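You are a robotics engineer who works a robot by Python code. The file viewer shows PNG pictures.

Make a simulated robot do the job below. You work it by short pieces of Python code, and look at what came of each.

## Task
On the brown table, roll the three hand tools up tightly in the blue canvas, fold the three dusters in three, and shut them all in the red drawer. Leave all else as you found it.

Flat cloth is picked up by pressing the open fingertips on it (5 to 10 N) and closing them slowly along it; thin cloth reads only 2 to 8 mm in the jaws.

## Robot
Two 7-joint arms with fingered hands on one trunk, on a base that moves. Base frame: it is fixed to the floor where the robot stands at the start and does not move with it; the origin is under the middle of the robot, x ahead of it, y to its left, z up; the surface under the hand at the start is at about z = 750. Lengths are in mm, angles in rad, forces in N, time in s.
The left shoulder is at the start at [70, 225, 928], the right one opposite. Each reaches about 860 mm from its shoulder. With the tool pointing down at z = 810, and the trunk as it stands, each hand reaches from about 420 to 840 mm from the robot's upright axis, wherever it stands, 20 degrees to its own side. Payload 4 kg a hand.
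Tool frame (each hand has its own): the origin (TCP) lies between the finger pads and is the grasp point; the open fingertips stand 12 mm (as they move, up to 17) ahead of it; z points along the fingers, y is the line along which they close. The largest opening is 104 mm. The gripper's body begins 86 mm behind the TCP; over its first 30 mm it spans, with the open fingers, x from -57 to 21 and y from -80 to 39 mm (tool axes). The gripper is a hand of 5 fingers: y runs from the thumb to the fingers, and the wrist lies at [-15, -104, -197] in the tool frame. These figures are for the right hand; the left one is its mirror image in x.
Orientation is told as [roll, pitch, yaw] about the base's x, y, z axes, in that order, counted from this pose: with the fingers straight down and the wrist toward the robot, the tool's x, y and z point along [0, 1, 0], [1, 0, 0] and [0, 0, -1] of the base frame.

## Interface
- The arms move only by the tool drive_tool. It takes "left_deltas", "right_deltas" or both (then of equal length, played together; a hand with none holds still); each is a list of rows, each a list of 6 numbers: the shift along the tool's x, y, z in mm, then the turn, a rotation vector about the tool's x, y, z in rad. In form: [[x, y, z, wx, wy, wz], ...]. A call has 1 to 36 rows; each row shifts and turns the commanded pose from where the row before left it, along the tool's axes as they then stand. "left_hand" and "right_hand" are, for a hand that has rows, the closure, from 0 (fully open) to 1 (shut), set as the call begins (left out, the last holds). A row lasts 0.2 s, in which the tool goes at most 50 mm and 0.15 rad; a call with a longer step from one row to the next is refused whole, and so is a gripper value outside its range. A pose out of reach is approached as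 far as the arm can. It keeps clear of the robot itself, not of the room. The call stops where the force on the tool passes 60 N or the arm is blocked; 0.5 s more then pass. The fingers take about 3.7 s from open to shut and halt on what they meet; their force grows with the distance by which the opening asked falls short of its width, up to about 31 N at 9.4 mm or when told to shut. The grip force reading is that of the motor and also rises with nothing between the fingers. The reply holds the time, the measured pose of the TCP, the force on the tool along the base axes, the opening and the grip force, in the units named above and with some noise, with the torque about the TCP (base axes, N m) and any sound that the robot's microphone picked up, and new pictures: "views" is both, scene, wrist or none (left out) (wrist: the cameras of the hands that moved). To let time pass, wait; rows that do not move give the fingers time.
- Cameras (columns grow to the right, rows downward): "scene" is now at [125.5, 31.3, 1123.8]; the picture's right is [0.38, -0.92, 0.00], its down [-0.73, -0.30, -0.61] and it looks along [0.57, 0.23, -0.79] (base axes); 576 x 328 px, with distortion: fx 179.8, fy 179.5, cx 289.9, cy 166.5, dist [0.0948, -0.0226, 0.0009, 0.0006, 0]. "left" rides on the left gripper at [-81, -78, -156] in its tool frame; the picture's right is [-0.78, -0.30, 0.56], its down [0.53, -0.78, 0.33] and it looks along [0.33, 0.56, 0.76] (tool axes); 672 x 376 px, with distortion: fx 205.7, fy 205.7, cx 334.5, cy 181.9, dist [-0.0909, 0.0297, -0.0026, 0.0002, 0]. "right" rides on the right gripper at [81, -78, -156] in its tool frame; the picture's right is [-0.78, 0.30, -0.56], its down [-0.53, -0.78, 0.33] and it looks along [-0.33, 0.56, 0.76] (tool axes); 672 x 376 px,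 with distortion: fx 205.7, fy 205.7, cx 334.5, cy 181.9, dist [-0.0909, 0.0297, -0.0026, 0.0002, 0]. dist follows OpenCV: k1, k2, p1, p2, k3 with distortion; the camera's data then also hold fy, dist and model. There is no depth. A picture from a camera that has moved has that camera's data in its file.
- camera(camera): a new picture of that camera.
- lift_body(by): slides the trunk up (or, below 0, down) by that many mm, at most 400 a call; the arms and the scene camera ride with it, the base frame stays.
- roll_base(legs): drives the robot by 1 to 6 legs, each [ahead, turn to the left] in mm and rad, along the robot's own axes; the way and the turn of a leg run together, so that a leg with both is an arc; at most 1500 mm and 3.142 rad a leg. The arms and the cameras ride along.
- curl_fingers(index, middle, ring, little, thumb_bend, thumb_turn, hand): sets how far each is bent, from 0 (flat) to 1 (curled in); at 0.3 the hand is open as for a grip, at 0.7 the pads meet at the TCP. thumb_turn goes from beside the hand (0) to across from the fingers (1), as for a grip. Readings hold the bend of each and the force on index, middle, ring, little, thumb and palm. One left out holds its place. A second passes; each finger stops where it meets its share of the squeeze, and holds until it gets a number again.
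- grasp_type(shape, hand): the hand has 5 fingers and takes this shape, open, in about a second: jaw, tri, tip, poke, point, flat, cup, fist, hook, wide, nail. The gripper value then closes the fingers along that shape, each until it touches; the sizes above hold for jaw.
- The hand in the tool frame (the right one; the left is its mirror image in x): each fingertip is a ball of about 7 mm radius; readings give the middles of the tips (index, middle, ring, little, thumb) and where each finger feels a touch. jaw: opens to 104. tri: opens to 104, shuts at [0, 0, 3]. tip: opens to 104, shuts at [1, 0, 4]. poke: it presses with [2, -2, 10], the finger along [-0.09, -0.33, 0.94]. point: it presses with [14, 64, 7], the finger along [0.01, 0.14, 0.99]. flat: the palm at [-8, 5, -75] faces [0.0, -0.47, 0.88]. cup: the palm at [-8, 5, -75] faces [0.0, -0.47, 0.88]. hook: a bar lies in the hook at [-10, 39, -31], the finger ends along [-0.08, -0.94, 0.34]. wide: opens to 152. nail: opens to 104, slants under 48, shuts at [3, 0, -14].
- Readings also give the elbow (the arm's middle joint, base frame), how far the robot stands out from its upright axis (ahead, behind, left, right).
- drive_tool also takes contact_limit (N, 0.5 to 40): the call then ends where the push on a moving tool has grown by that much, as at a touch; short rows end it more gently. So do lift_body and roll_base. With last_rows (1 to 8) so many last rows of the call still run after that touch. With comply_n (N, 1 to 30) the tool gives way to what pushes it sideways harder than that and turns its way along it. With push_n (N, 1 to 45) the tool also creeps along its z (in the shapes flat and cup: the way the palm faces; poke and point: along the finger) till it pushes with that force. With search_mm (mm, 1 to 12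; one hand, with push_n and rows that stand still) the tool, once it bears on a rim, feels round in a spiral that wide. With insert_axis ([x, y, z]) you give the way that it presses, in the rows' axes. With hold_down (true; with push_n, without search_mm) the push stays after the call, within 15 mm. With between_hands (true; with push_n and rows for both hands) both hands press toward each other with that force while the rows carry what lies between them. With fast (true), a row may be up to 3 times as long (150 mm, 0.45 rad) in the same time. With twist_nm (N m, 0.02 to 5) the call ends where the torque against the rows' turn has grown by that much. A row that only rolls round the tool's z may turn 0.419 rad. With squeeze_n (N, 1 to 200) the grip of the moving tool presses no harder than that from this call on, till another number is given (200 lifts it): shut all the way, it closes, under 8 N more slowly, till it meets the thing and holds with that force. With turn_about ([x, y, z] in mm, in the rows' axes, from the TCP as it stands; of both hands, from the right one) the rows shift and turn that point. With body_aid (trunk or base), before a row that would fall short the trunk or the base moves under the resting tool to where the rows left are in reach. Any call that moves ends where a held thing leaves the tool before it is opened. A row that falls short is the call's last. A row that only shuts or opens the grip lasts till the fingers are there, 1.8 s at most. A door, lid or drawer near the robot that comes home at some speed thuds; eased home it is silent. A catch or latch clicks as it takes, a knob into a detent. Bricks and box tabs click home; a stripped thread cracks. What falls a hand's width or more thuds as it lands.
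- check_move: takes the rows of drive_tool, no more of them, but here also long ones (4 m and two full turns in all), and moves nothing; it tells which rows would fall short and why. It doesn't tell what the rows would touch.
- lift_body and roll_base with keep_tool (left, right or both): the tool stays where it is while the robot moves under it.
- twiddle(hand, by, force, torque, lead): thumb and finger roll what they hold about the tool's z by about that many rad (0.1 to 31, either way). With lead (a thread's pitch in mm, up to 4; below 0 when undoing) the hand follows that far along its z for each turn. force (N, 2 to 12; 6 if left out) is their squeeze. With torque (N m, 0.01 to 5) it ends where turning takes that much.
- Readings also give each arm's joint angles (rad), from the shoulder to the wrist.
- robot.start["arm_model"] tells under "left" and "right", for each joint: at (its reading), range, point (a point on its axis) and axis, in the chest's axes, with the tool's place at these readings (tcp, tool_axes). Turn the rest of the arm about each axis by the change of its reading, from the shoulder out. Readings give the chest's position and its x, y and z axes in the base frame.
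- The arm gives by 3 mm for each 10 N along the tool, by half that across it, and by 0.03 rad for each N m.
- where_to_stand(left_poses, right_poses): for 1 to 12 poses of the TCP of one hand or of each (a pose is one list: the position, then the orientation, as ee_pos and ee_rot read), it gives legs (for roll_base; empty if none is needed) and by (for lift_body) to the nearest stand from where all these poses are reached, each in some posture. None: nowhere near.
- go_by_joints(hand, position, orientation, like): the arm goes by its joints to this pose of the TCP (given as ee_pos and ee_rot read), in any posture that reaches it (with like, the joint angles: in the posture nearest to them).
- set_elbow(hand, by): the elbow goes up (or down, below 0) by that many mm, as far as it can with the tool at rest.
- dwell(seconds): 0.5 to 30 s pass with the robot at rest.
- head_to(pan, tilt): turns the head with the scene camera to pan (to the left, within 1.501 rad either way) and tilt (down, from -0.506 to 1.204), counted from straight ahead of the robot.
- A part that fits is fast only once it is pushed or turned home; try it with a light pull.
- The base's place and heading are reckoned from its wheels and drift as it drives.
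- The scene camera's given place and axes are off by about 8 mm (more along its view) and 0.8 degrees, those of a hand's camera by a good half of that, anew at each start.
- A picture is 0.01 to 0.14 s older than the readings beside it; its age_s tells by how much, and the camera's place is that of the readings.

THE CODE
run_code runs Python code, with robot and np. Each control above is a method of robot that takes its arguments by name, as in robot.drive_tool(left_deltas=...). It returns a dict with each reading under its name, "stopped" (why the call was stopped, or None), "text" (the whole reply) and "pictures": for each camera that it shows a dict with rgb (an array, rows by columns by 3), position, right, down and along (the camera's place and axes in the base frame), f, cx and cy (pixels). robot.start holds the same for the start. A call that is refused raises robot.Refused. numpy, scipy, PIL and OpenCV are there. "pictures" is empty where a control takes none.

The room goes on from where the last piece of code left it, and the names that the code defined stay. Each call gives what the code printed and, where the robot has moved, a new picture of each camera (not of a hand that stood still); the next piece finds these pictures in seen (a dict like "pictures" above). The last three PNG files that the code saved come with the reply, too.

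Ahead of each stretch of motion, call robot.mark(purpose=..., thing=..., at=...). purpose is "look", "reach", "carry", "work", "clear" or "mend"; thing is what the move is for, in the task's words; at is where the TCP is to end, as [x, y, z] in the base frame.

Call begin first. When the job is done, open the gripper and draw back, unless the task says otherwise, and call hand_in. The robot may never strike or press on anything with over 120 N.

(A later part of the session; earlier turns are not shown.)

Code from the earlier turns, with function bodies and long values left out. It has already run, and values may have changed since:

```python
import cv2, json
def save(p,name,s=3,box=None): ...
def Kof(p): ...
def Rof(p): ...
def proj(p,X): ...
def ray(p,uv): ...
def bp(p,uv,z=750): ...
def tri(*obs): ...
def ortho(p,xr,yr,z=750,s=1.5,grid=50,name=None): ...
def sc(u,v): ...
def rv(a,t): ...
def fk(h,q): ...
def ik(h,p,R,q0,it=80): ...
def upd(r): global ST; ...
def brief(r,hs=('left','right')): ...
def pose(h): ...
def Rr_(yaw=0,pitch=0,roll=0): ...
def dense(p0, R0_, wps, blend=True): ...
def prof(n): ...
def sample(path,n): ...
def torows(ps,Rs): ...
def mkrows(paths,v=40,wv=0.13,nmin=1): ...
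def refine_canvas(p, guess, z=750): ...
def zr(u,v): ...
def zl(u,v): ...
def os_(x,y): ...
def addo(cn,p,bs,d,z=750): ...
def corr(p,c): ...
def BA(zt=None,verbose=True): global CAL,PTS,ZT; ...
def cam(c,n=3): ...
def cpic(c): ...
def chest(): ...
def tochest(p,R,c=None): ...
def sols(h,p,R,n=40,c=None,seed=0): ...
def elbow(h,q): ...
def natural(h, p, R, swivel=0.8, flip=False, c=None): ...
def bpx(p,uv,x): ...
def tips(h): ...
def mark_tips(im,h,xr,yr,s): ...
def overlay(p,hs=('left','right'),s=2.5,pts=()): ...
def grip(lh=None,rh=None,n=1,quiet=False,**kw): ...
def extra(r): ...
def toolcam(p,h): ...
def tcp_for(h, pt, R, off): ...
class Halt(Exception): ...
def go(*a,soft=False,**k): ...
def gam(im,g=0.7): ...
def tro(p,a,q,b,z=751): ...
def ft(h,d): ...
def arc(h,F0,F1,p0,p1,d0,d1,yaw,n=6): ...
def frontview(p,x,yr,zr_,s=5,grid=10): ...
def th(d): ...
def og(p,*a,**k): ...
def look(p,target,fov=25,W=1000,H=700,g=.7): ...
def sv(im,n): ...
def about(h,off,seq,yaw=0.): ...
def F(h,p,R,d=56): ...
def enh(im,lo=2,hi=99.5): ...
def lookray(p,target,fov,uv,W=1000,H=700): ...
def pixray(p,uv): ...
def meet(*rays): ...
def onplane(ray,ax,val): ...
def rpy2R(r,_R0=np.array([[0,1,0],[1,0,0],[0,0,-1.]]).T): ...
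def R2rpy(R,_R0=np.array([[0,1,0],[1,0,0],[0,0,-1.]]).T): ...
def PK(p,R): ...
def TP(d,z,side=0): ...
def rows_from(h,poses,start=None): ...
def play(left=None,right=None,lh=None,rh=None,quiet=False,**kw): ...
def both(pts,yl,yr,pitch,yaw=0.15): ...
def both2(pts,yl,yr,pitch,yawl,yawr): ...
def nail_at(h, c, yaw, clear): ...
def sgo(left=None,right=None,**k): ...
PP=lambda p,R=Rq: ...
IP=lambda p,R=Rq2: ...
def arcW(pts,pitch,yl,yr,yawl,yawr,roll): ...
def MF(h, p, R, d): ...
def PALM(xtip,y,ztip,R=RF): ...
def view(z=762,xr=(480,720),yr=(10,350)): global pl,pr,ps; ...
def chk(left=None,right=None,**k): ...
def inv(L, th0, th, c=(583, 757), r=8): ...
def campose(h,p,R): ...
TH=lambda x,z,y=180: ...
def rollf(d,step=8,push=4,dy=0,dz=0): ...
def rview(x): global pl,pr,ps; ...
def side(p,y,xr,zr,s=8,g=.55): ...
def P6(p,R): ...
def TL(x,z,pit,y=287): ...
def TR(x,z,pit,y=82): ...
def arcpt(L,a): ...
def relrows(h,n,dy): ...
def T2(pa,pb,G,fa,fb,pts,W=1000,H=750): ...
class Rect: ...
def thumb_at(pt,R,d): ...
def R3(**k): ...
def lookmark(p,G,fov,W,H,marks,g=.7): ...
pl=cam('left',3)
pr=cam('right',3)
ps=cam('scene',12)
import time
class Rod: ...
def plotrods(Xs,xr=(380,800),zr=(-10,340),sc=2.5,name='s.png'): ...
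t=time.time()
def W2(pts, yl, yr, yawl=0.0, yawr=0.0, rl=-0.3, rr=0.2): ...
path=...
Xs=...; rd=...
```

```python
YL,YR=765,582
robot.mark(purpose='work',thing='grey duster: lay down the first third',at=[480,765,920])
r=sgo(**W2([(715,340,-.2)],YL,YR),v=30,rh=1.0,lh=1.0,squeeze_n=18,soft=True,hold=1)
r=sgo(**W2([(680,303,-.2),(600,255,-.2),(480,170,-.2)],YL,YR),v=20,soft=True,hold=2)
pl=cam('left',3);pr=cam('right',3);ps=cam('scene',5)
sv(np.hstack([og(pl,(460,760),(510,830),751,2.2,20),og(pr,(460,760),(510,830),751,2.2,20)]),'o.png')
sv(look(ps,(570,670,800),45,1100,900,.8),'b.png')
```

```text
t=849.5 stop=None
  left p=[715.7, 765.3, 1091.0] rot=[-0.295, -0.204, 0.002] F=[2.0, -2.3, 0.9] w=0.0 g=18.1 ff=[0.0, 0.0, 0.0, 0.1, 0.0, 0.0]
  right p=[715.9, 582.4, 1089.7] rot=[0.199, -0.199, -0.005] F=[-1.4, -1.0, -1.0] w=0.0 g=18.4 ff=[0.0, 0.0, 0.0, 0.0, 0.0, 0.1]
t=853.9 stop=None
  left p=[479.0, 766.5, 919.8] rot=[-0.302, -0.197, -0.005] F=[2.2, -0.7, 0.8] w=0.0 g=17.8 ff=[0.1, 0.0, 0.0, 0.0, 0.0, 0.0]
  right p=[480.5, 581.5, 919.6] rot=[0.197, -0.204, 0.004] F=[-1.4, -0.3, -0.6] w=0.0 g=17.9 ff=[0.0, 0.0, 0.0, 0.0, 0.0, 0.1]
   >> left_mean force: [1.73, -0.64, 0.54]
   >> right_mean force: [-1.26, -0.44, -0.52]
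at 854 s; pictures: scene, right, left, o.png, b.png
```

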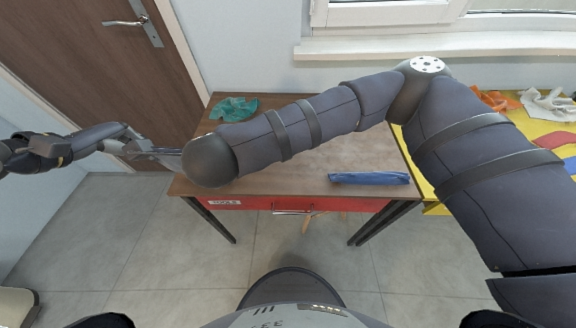

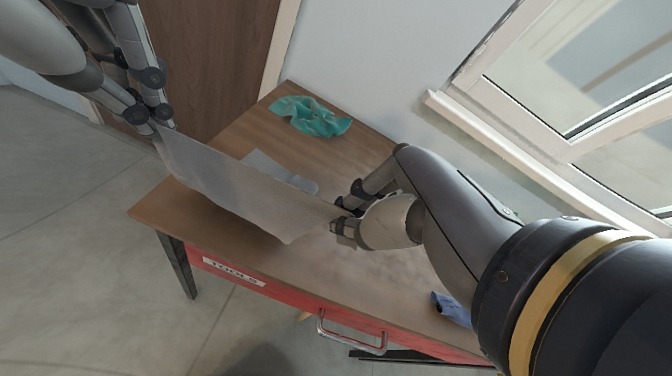

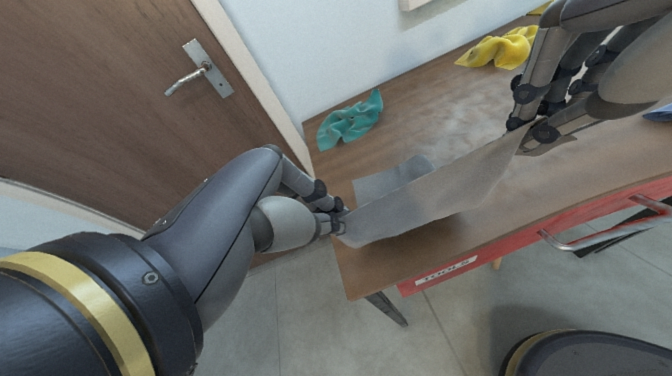

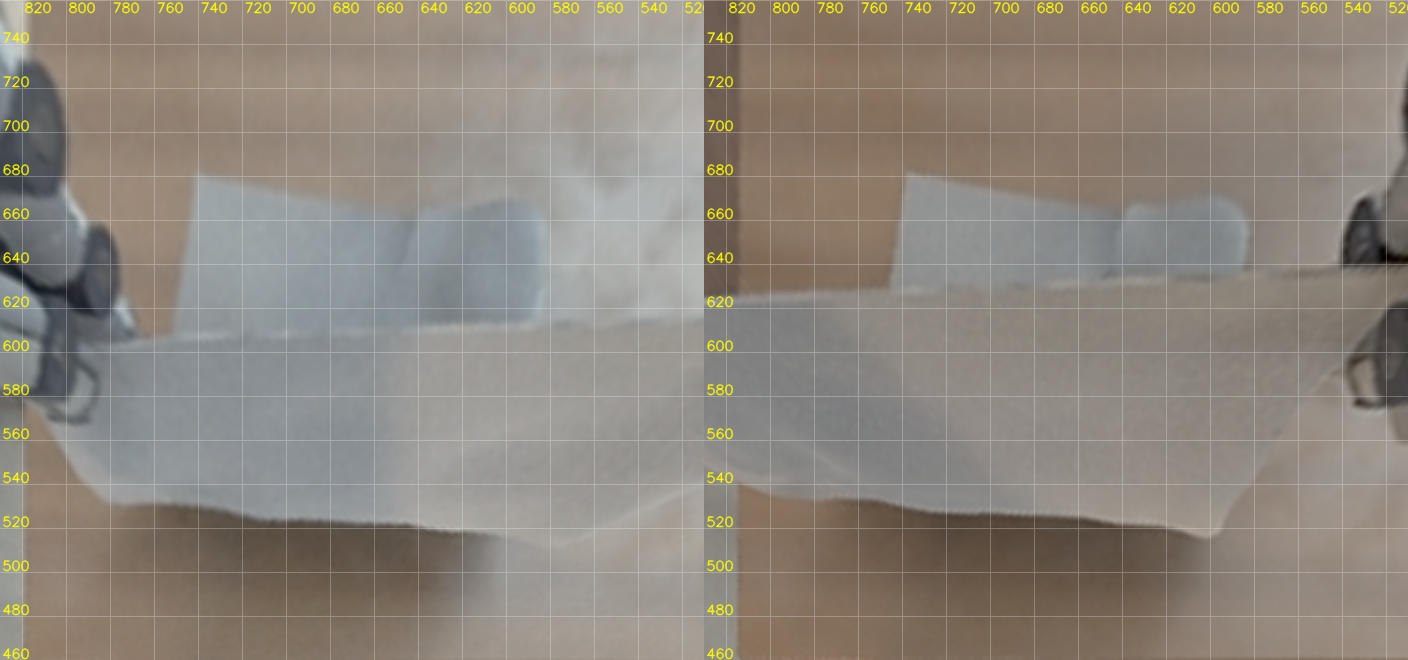

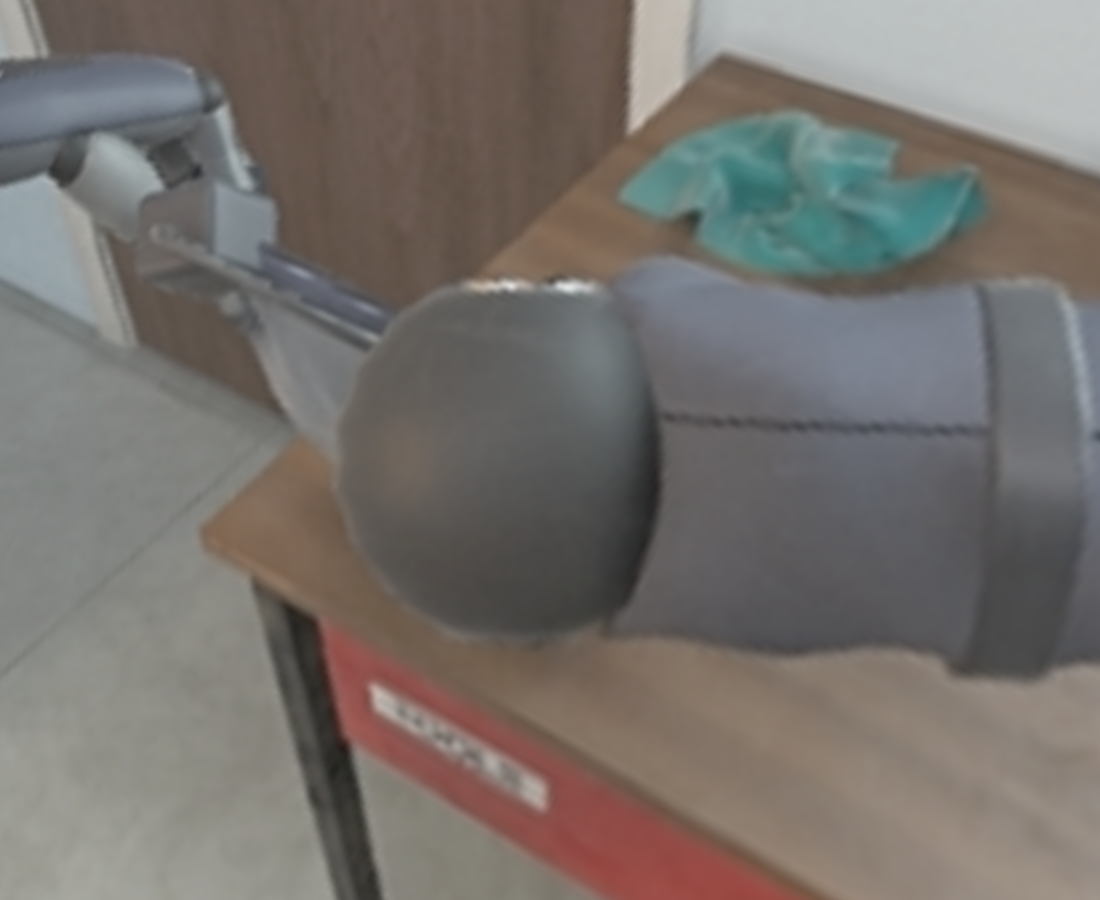

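```python
RB=Rect(pl,pr,(630,650,760),240,g=.8);RB.show('a.png')
sv(np.hstack([look(pl,(520,620,850),60,750,750,.8),look(pr,(520,620,850),60,750,750,.8)]),'b.png')
print(pl['position'],pr['position'])
```

```text
[ 372.12805786  735.47336288 1074.85914455] [ 365.22981808  634.13768053 1072.53173317]
at 854 s; pictures: a.png, b.png
```

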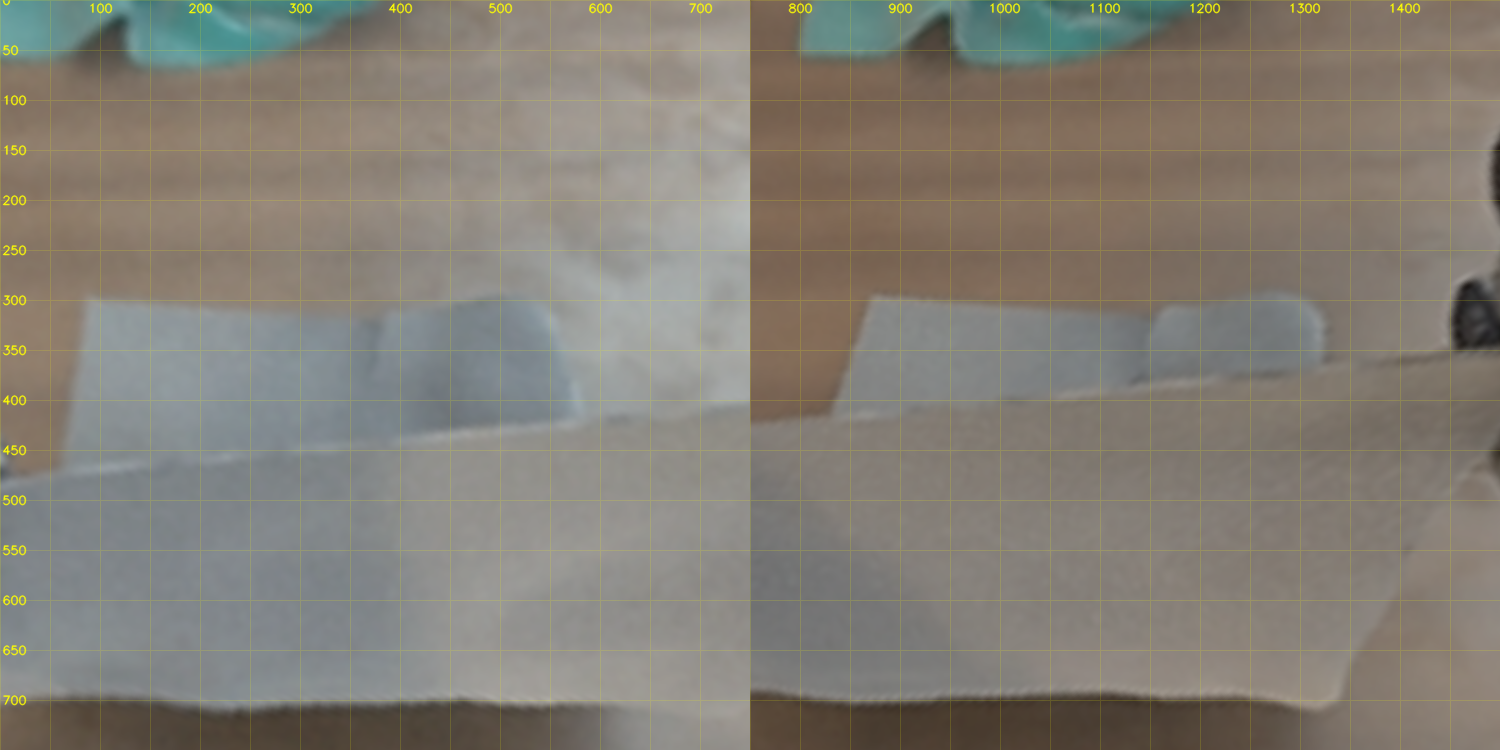

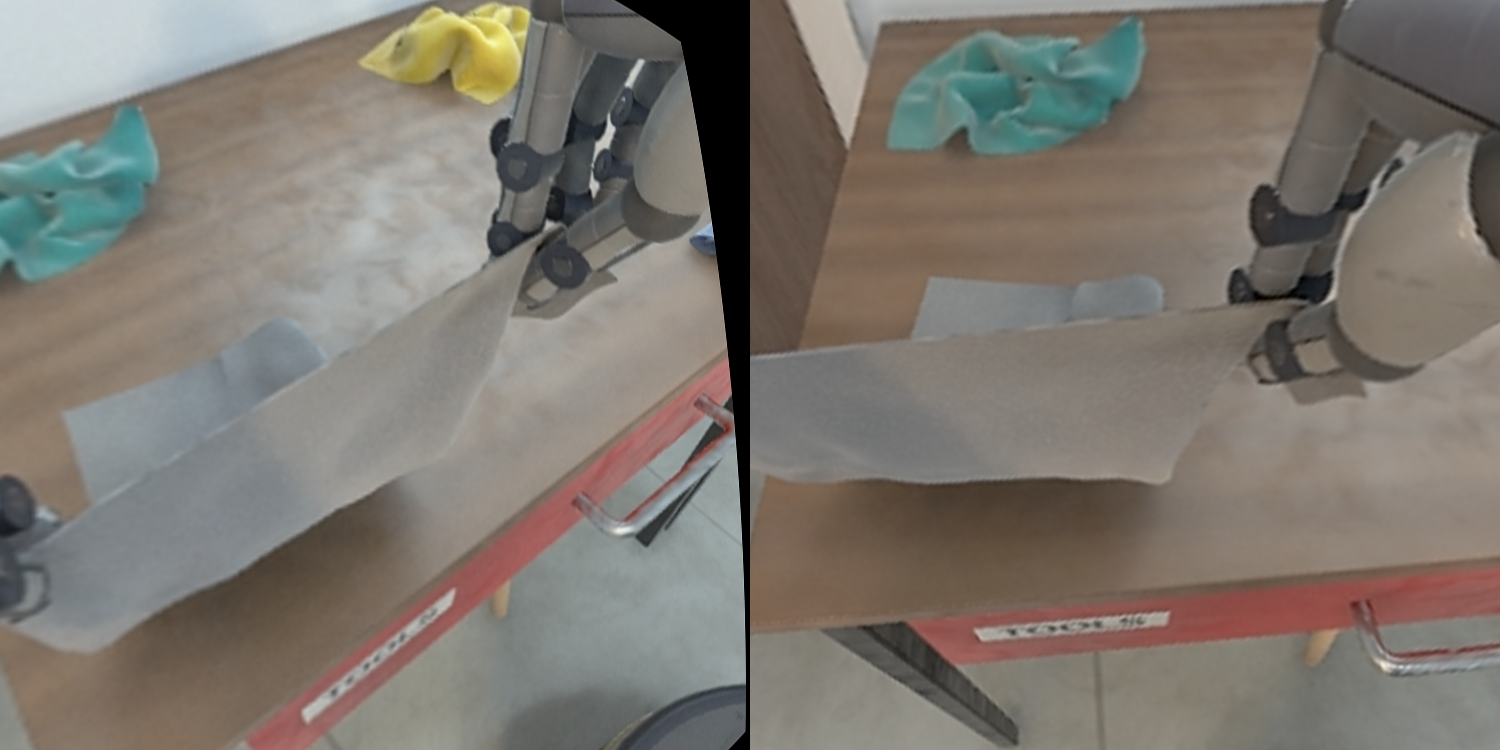

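```python
p,R=pose('right')
Q=T2(pl,pr,(520,620,850),60,60,{'c1':((617,277),(615,395)),'c2':((545,319),(547,403)),'top':((555,228),(560,300))},750,750)
for k,X in Q.items(): print(k,(R.T@(X-p)).round(1))
print((tips('right')-p)@R)
pl=cam('left',10);pr=cam('right',10)
G=tuple(p+[0,-10,0])
sv(np.hstack([look(pl,G,22,750,750,.7),look(pr,G,28,750,750,.7)]),'b.png')
```

```text
c1 [458.9 557.2 917.7] [0.8, 0.8]
c2 [477.6 565.2 885.9] [0.4, 0.4]
top [480.5 571.5 934.1] [1.5, 1.5]
c1 [-23.2 -21.6  -7.2]
c2 [-22.3  -9.7  28.6]
top [ -7.    2.9 -15.9]
[[  7.1   2.7   3.5]
 [ -9.1   1.6   6.1]
 [-28.   -0.1   1.6]
 [-42.    1.6 -11.3]
 [ -0.9  -6.4   3.7]]
at 854 s; pictures: b.png
```

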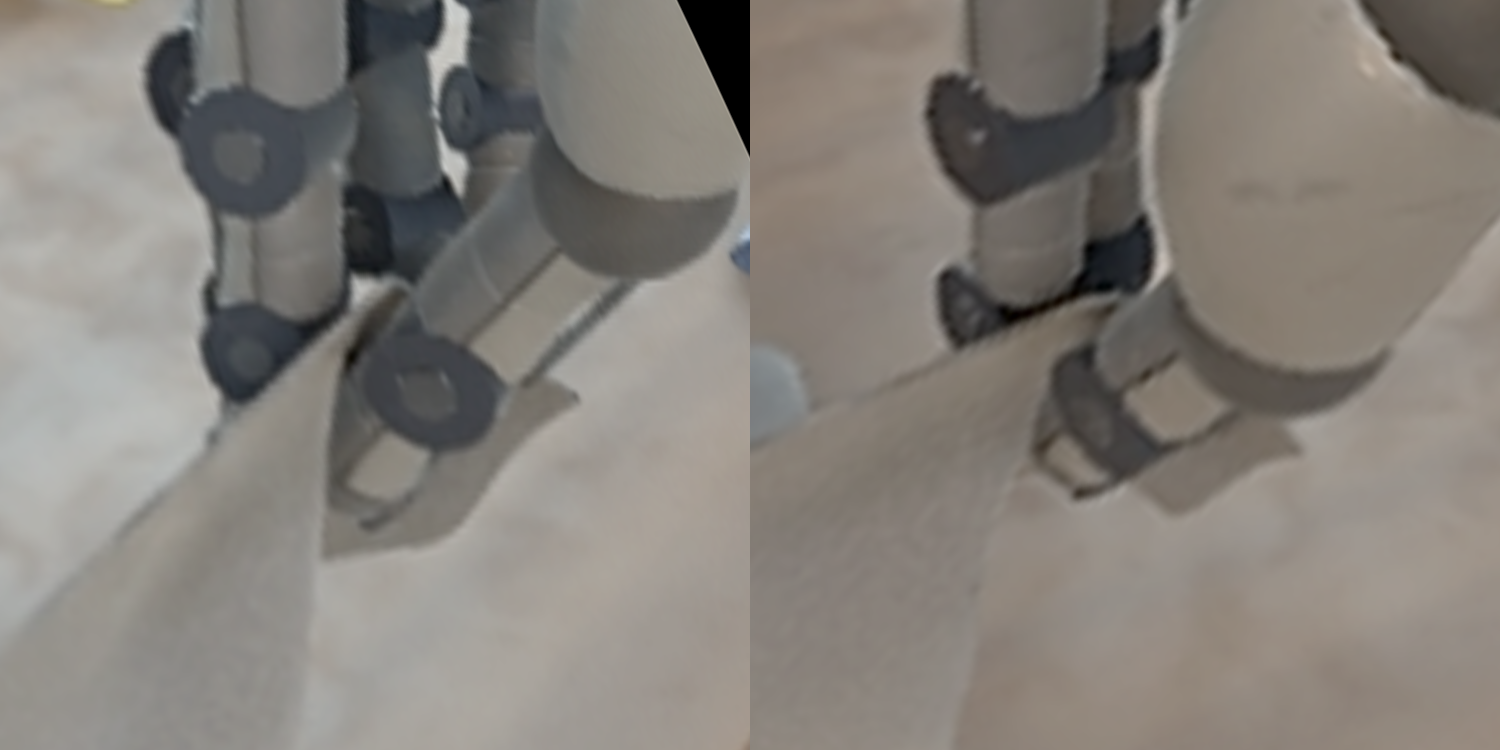

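```python
robot.mark(purpose='mend',thing='grey duster: take the curl out of its right edge',at=[700,556,1090])
r=sgo(**W2([(600,260,-.2),(700,340,-.2)],YL,YR,rr=0.1),v=30,soft=True)
p,R=pose('right');p=np.array([700,582,1090.]);R=Rr_(0,-.2,.1)
r=play(right=[(p,R)]*2+[(p+[0,-4.5*(i+1),0],R) for i in range(6)]+[(p+[0,-27,0],R)]*2,rh=1.0,squeeze_n=2)
pl=cam('left',4);pr=cam('right',4);ps=cam('scene',5)
G=(700,660,950)
sv(np.hstack([look(pl,G,85,700,800,.8),look(pr,G,85,700,800,.8)]),'a.png');sv(look(ps,G,45,900,1000,.8),'b.png')
G=tuple(pose('right')[0]+[0,-10,0])
sv(np.hstack([look(pl,G,22,750,750,.7),look(pr,G,28,750,750,.7)]),'c.png')
```

```text
t=856.8 stop=None
  left p=[700.0, 763.8, 1090.1] rot=[-0.3, -0.199, 0.002] F=[1.1, -0.3, -0.2] w=0.0 g=18.4 ff=[0.0, 0.1, 0.1, 0.0, 0.0, 0.1]
  right p=[700.4, 581.2, 1089.8] rot=[0.105, -0.197, -0.002] F=[-2.4, -0.6, -0.7] w=0.0 g=17.5 ff=[0.1, 0.0, 0.1, 0.0, 0.0, 0.0]
t=859.2 stop=None
  right p=[699.5, 557.1, 1089.4] rot=[0.096, -0.199, 0.002] F=[0.5, 5.6, -0.6] w=0.0 g=2.4 ff=[0.1, 0.0, 0.1, 0.0, 0.0, 0.0]
   >> left_mean force: [0.39, -6.85, 0.45]
   >> right_mean force: [0.65, 5.44, -0.8]
at 862 s; pictures: scene, right, left, a.png, b.png, c.png
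```

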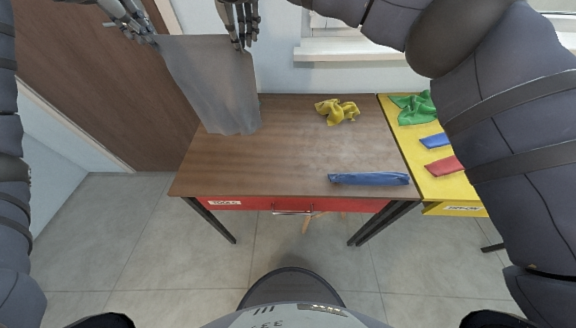

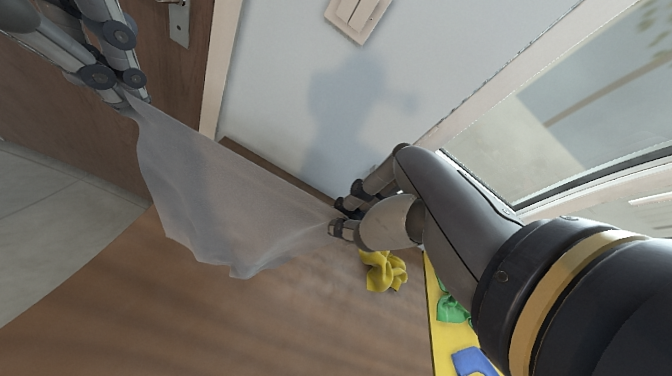

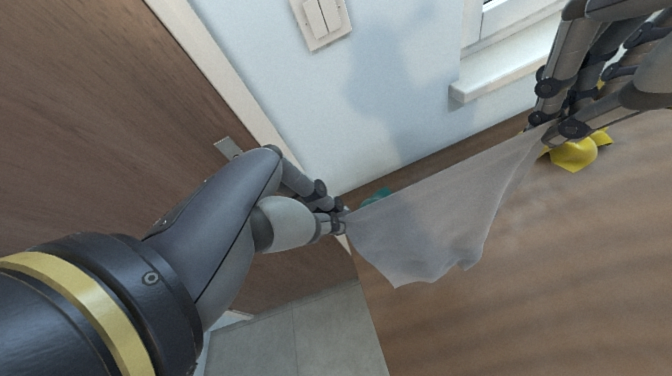

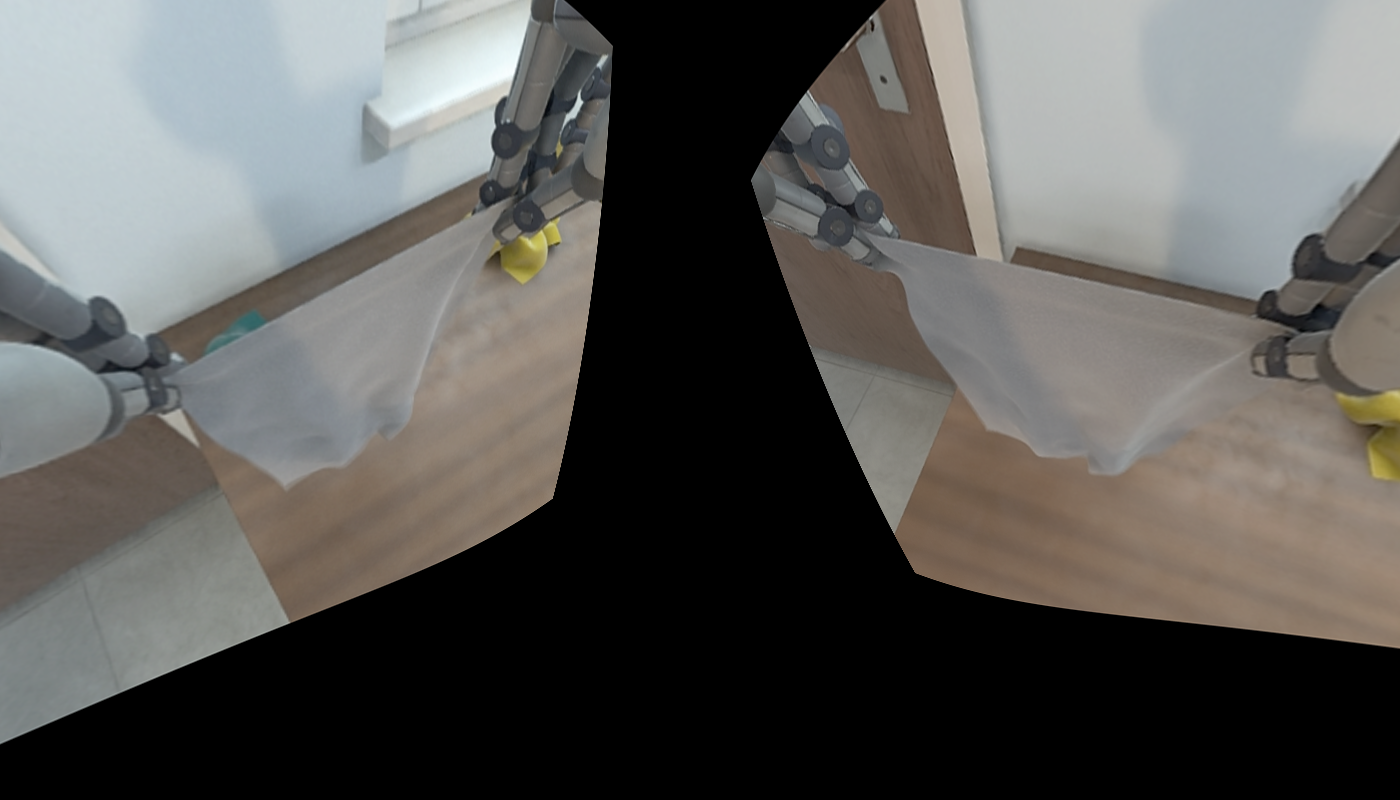

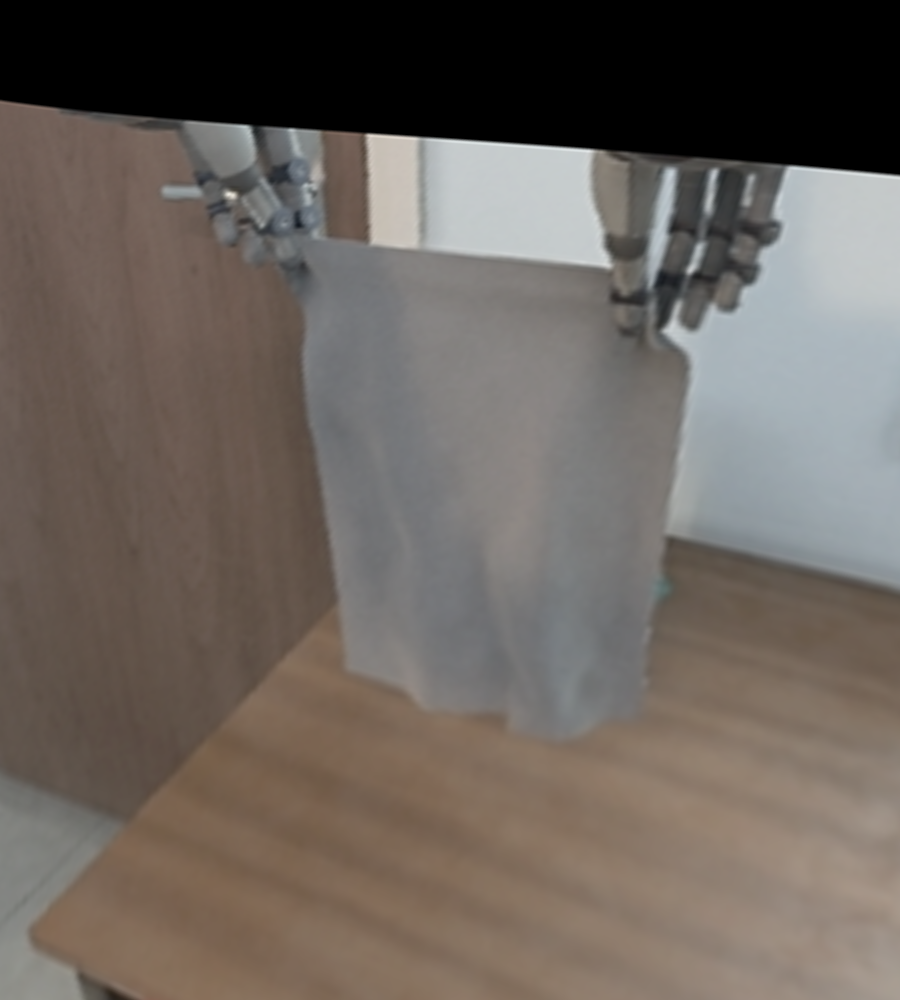

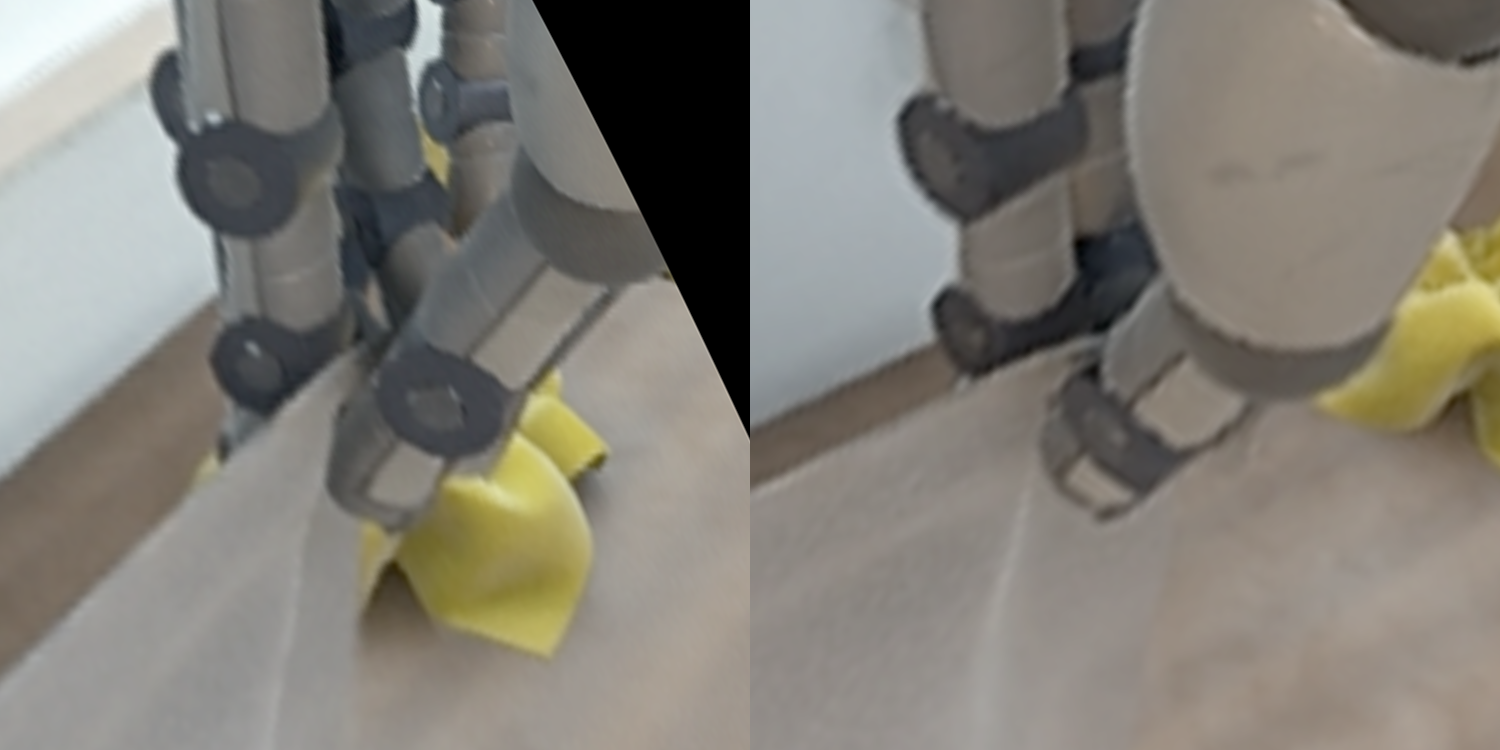

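```python
YL,YR=764,565
robot.mark(purpose='work',thing='grey duster: lay down the first third',at=[480,764,920])
r=sgo(**W2([(700,338,-.2)],YL,YR,rr=0.1),v=3,rh=1.0,lh=1.0,squeeze_n=18,soft=True)
r=sgo(**W2([(668,303,-.2),(590,255,-.2),(470,170,-.2)],YL,YR,rr=0.1),v=20,soft=True,hold=2)
pl=cam('left',3);pr=cam('right',3);ps=cam('scene',2)
sv(np.hstack([og(pl,(460,760),(510,830),751,2.2,20),og(pr,(460,760),(510,830),751,2.2,20)]),'o.png')
```

```text
t=863.1 stop=None
  left p=[700.5, 765.5, 1088.2] rot=[-0.302, -0.201, 0.002] F=[1.0, -3.2, -0.2] w=0.0 g=17.6 ff=[0.0, 0.0, 0.0, 0.1, 0.0, 0.0]
  right p=[700.3, 563.4, 1088.9] rot=[0.105, -0.199, -0.002] F=[-1.2, 3.0, -0.4] w=0.0 g=17.9 ff=[0.0, 0.0, 0.0, 0.0, 0.0, 0.0]
t=867.6 stop=None
  left p=[469.2, 765.4, 919.7] rot=[-0.293, -0.195, 0.0] F=[0.8, -3.2, 0.8] w=0.0 g=18.2 ff=[0.0, 0.0, 0.1, 0.0, 0.0, 0.1]
  right p=[470.9, 564.6, 918.8] rot=[0.094, -0.202, 0.0] F=[-1.5, 0.9, -1.5] w=0.0 g=17.8 ff=[0.1, 0.0, 0.1, 0.0, 0.1, 0.1]
   >> left_mean force: [1.07, -3.02, 0.81]
   >> right_mean force: [-1.55, 1.17, -1.46]
at 868 s; pictures: scene, right, left, o.png
```

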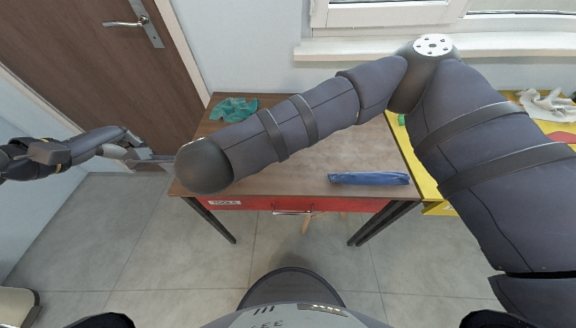

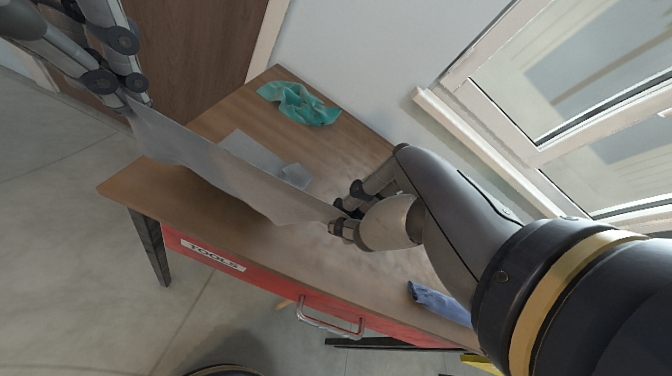

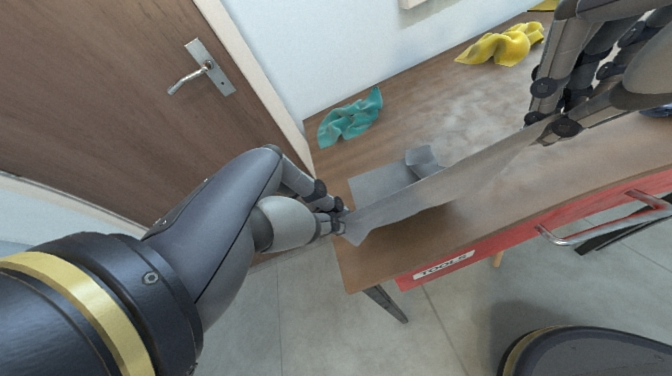

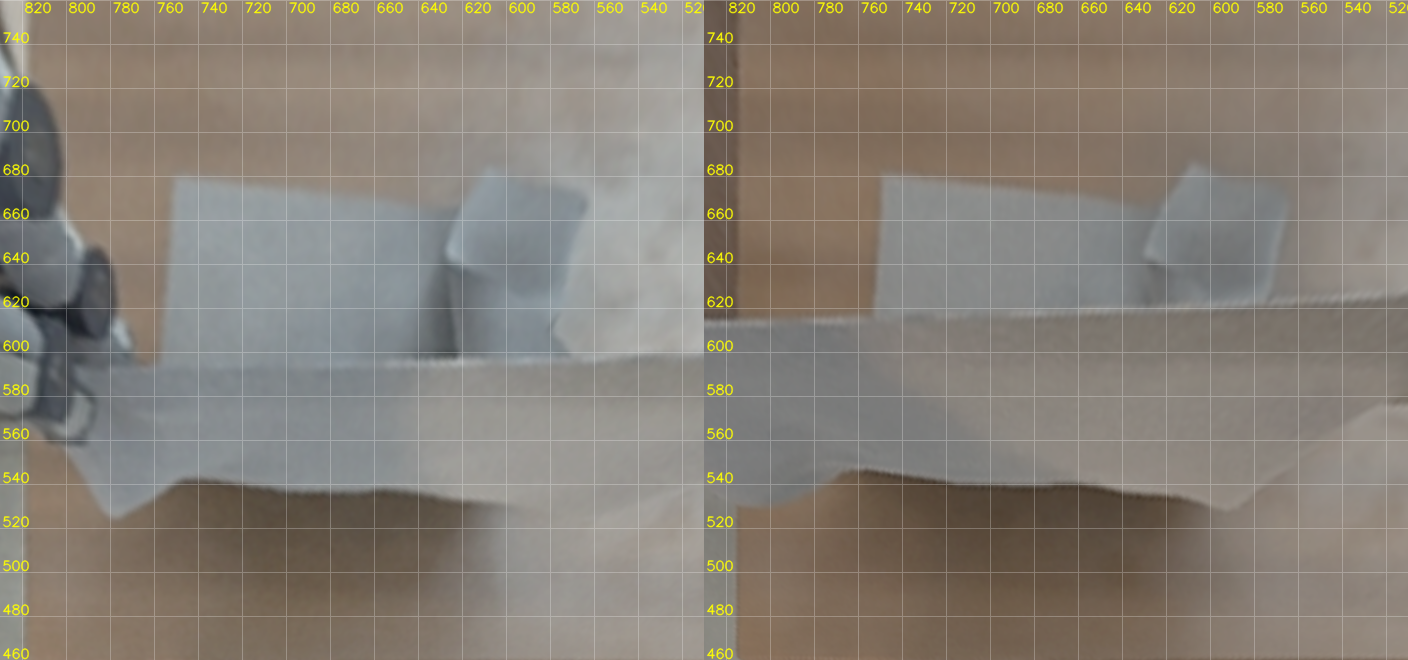

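```python
pl=cam('left',10);pr=cam('right',10)
RB=Rect(pl,pr,(635,610,760),160,g=.8);RB.show('a.png')
sv(np.hstack([look(pl,(520,660,850),70,750,750,.8),look(pr,(520,660,850),70,750,750,.8)]),'b.png')
```

```text
at 868 s; pictures: a.png, b.png
```

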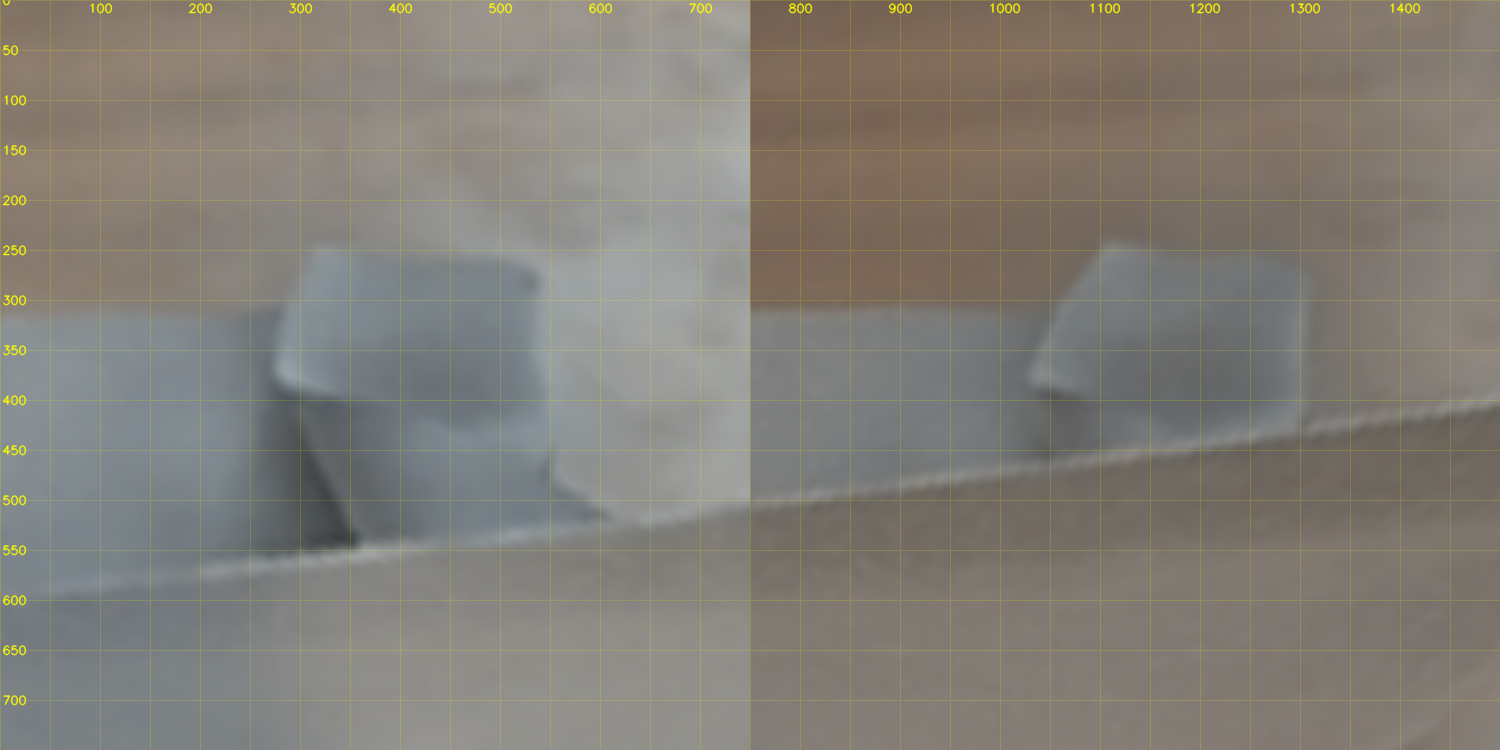

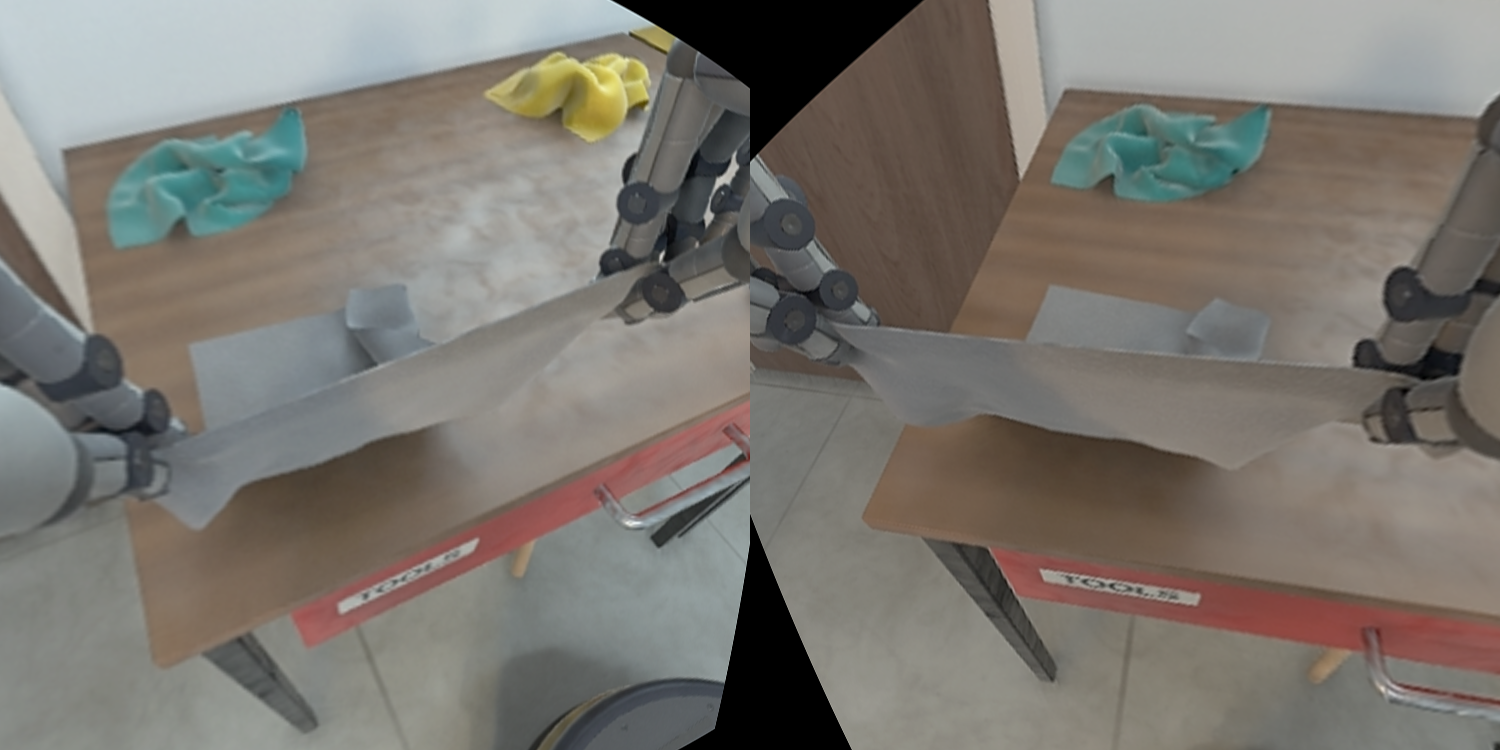

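```python
YL,YR=765,567
p1=[(435,260,-.1),(425,325,0),(420,200,.1),(425,85,.2)]
p2=[(470,70,.3),(600,65,.4),(765,55,.5)]
p3=[(690,120,.4),(560,150,.2),(440,110,0),(430,80,0),(500,60,.3),(565,22,.5)]
for P_ in (p1,p1+p2,p1+p2+p3):
    print(chk(**W2(P_,YL,YR,rr=.1,rl=-.25)))
```

```text
every row is in reach
left hand would fall short: row 25, 26 (row 25: the arm is stretched; short by 18.0 mm and 0.017 rad; no clear posture reaches the last pose from here; it does with the base 100.0 mm ahead and 0.0 to the left; it does with the tool turned by [0.367, -0.367, -0
left hand would fall short: row 20 (row 20: the arm is stretched; short by 24.0 mm and 0.017 rad; another posture of the arm reaches the last pose; with body_aid the robot looks for a place from which the rows are in reach)
at 868 s; pictures: scene
```

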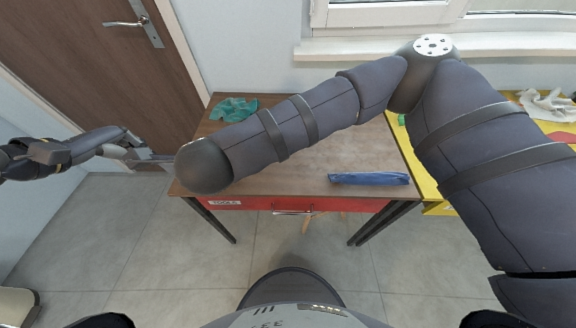

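```python
p1=[(435,260,-.1),(425,325,0),(420,200,.1),(425,85,.15)]
p2=[(470,70,.2),(600,75,.2),(690,90,.2)]
print(chk(**W2(p1+p2+[(745,100,.15)],YL,YR,rr=.1,rl=-.25)))
robot.mark(purpose='mend',thing='grey duster: smooth it over the table edge',at=[690,765,840])
r=sgo(**W2(p1,YL,YR,rr=.1,rl=-.25),v=30,soft=True,hold=1)
pl=cam('left',1);pr=cam('right',1)
sv(np.hstack([look(pl,(440,660,720),80,750,750,.8),look(pr,(440,660,720),80,750,750,.8)]),'a.png')
r=sgo(**W2(p2,YL,YR,rr=.1,rl=-.25),v=18,soft=True,hold=1)
pl=cam('left',3);pr=cam('right',3);ps=cam('scene',2)
sv(np.hstack([og(pl,(420,740),(510,830),751,2.2,20),og(pr,(420,740),(510,830),751,2.2,20)]),'o.png')
```

```text
right hand would fall short: row 26 (row 26: the arm would meet the robot's body; short by 4.0 mm and 0.0 rad; no clear posture reaches the last pose from here; it does with the base 100.0 mm ahead and 0.0 to the left; it does with the tool turned by [0.175, -
t=872.3 stop=None
  left p=[425.7, 765.1, 834.5] rot=[-0.251, 0.141, -0.003] F=[1.8, -1.6, 0.7] w=0.0 g=18.4 ff=[0.0, 0.0, 0.0, 0.1, 0.1, 0.0]
  right p=[425.1, 566.7, 834.7] rot=[0.106, 0.147, 0.005] F=[-1.6, 0.1, 0.9] w=0.0 g=17.9 ff=[0.1, 0.0, 0.0, 0.0, 0.0, 0.0]
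t=878.2 stop=None
  left p=[690.3, 765.2, 839.1] rot=[-0.255, 0.204, 0.0] F=[0.6, -0.6, 0.3] w=0.0 g=17.8 ff=[0.1, 0.0, 0.0, 0.1, 0.1, 0.0]
  right p=[690.2, 565.7, 839.8] rot=[0.096, 0.201, -0.002] F=[-0.4, 0.2, -1.3] w=0.0 g=18.1 ff=[0.0, 0.1, 0.1, 0.1, 0.0, 0.0]
at 879 s; pictures: scene, right, left, a.png, o.png
```

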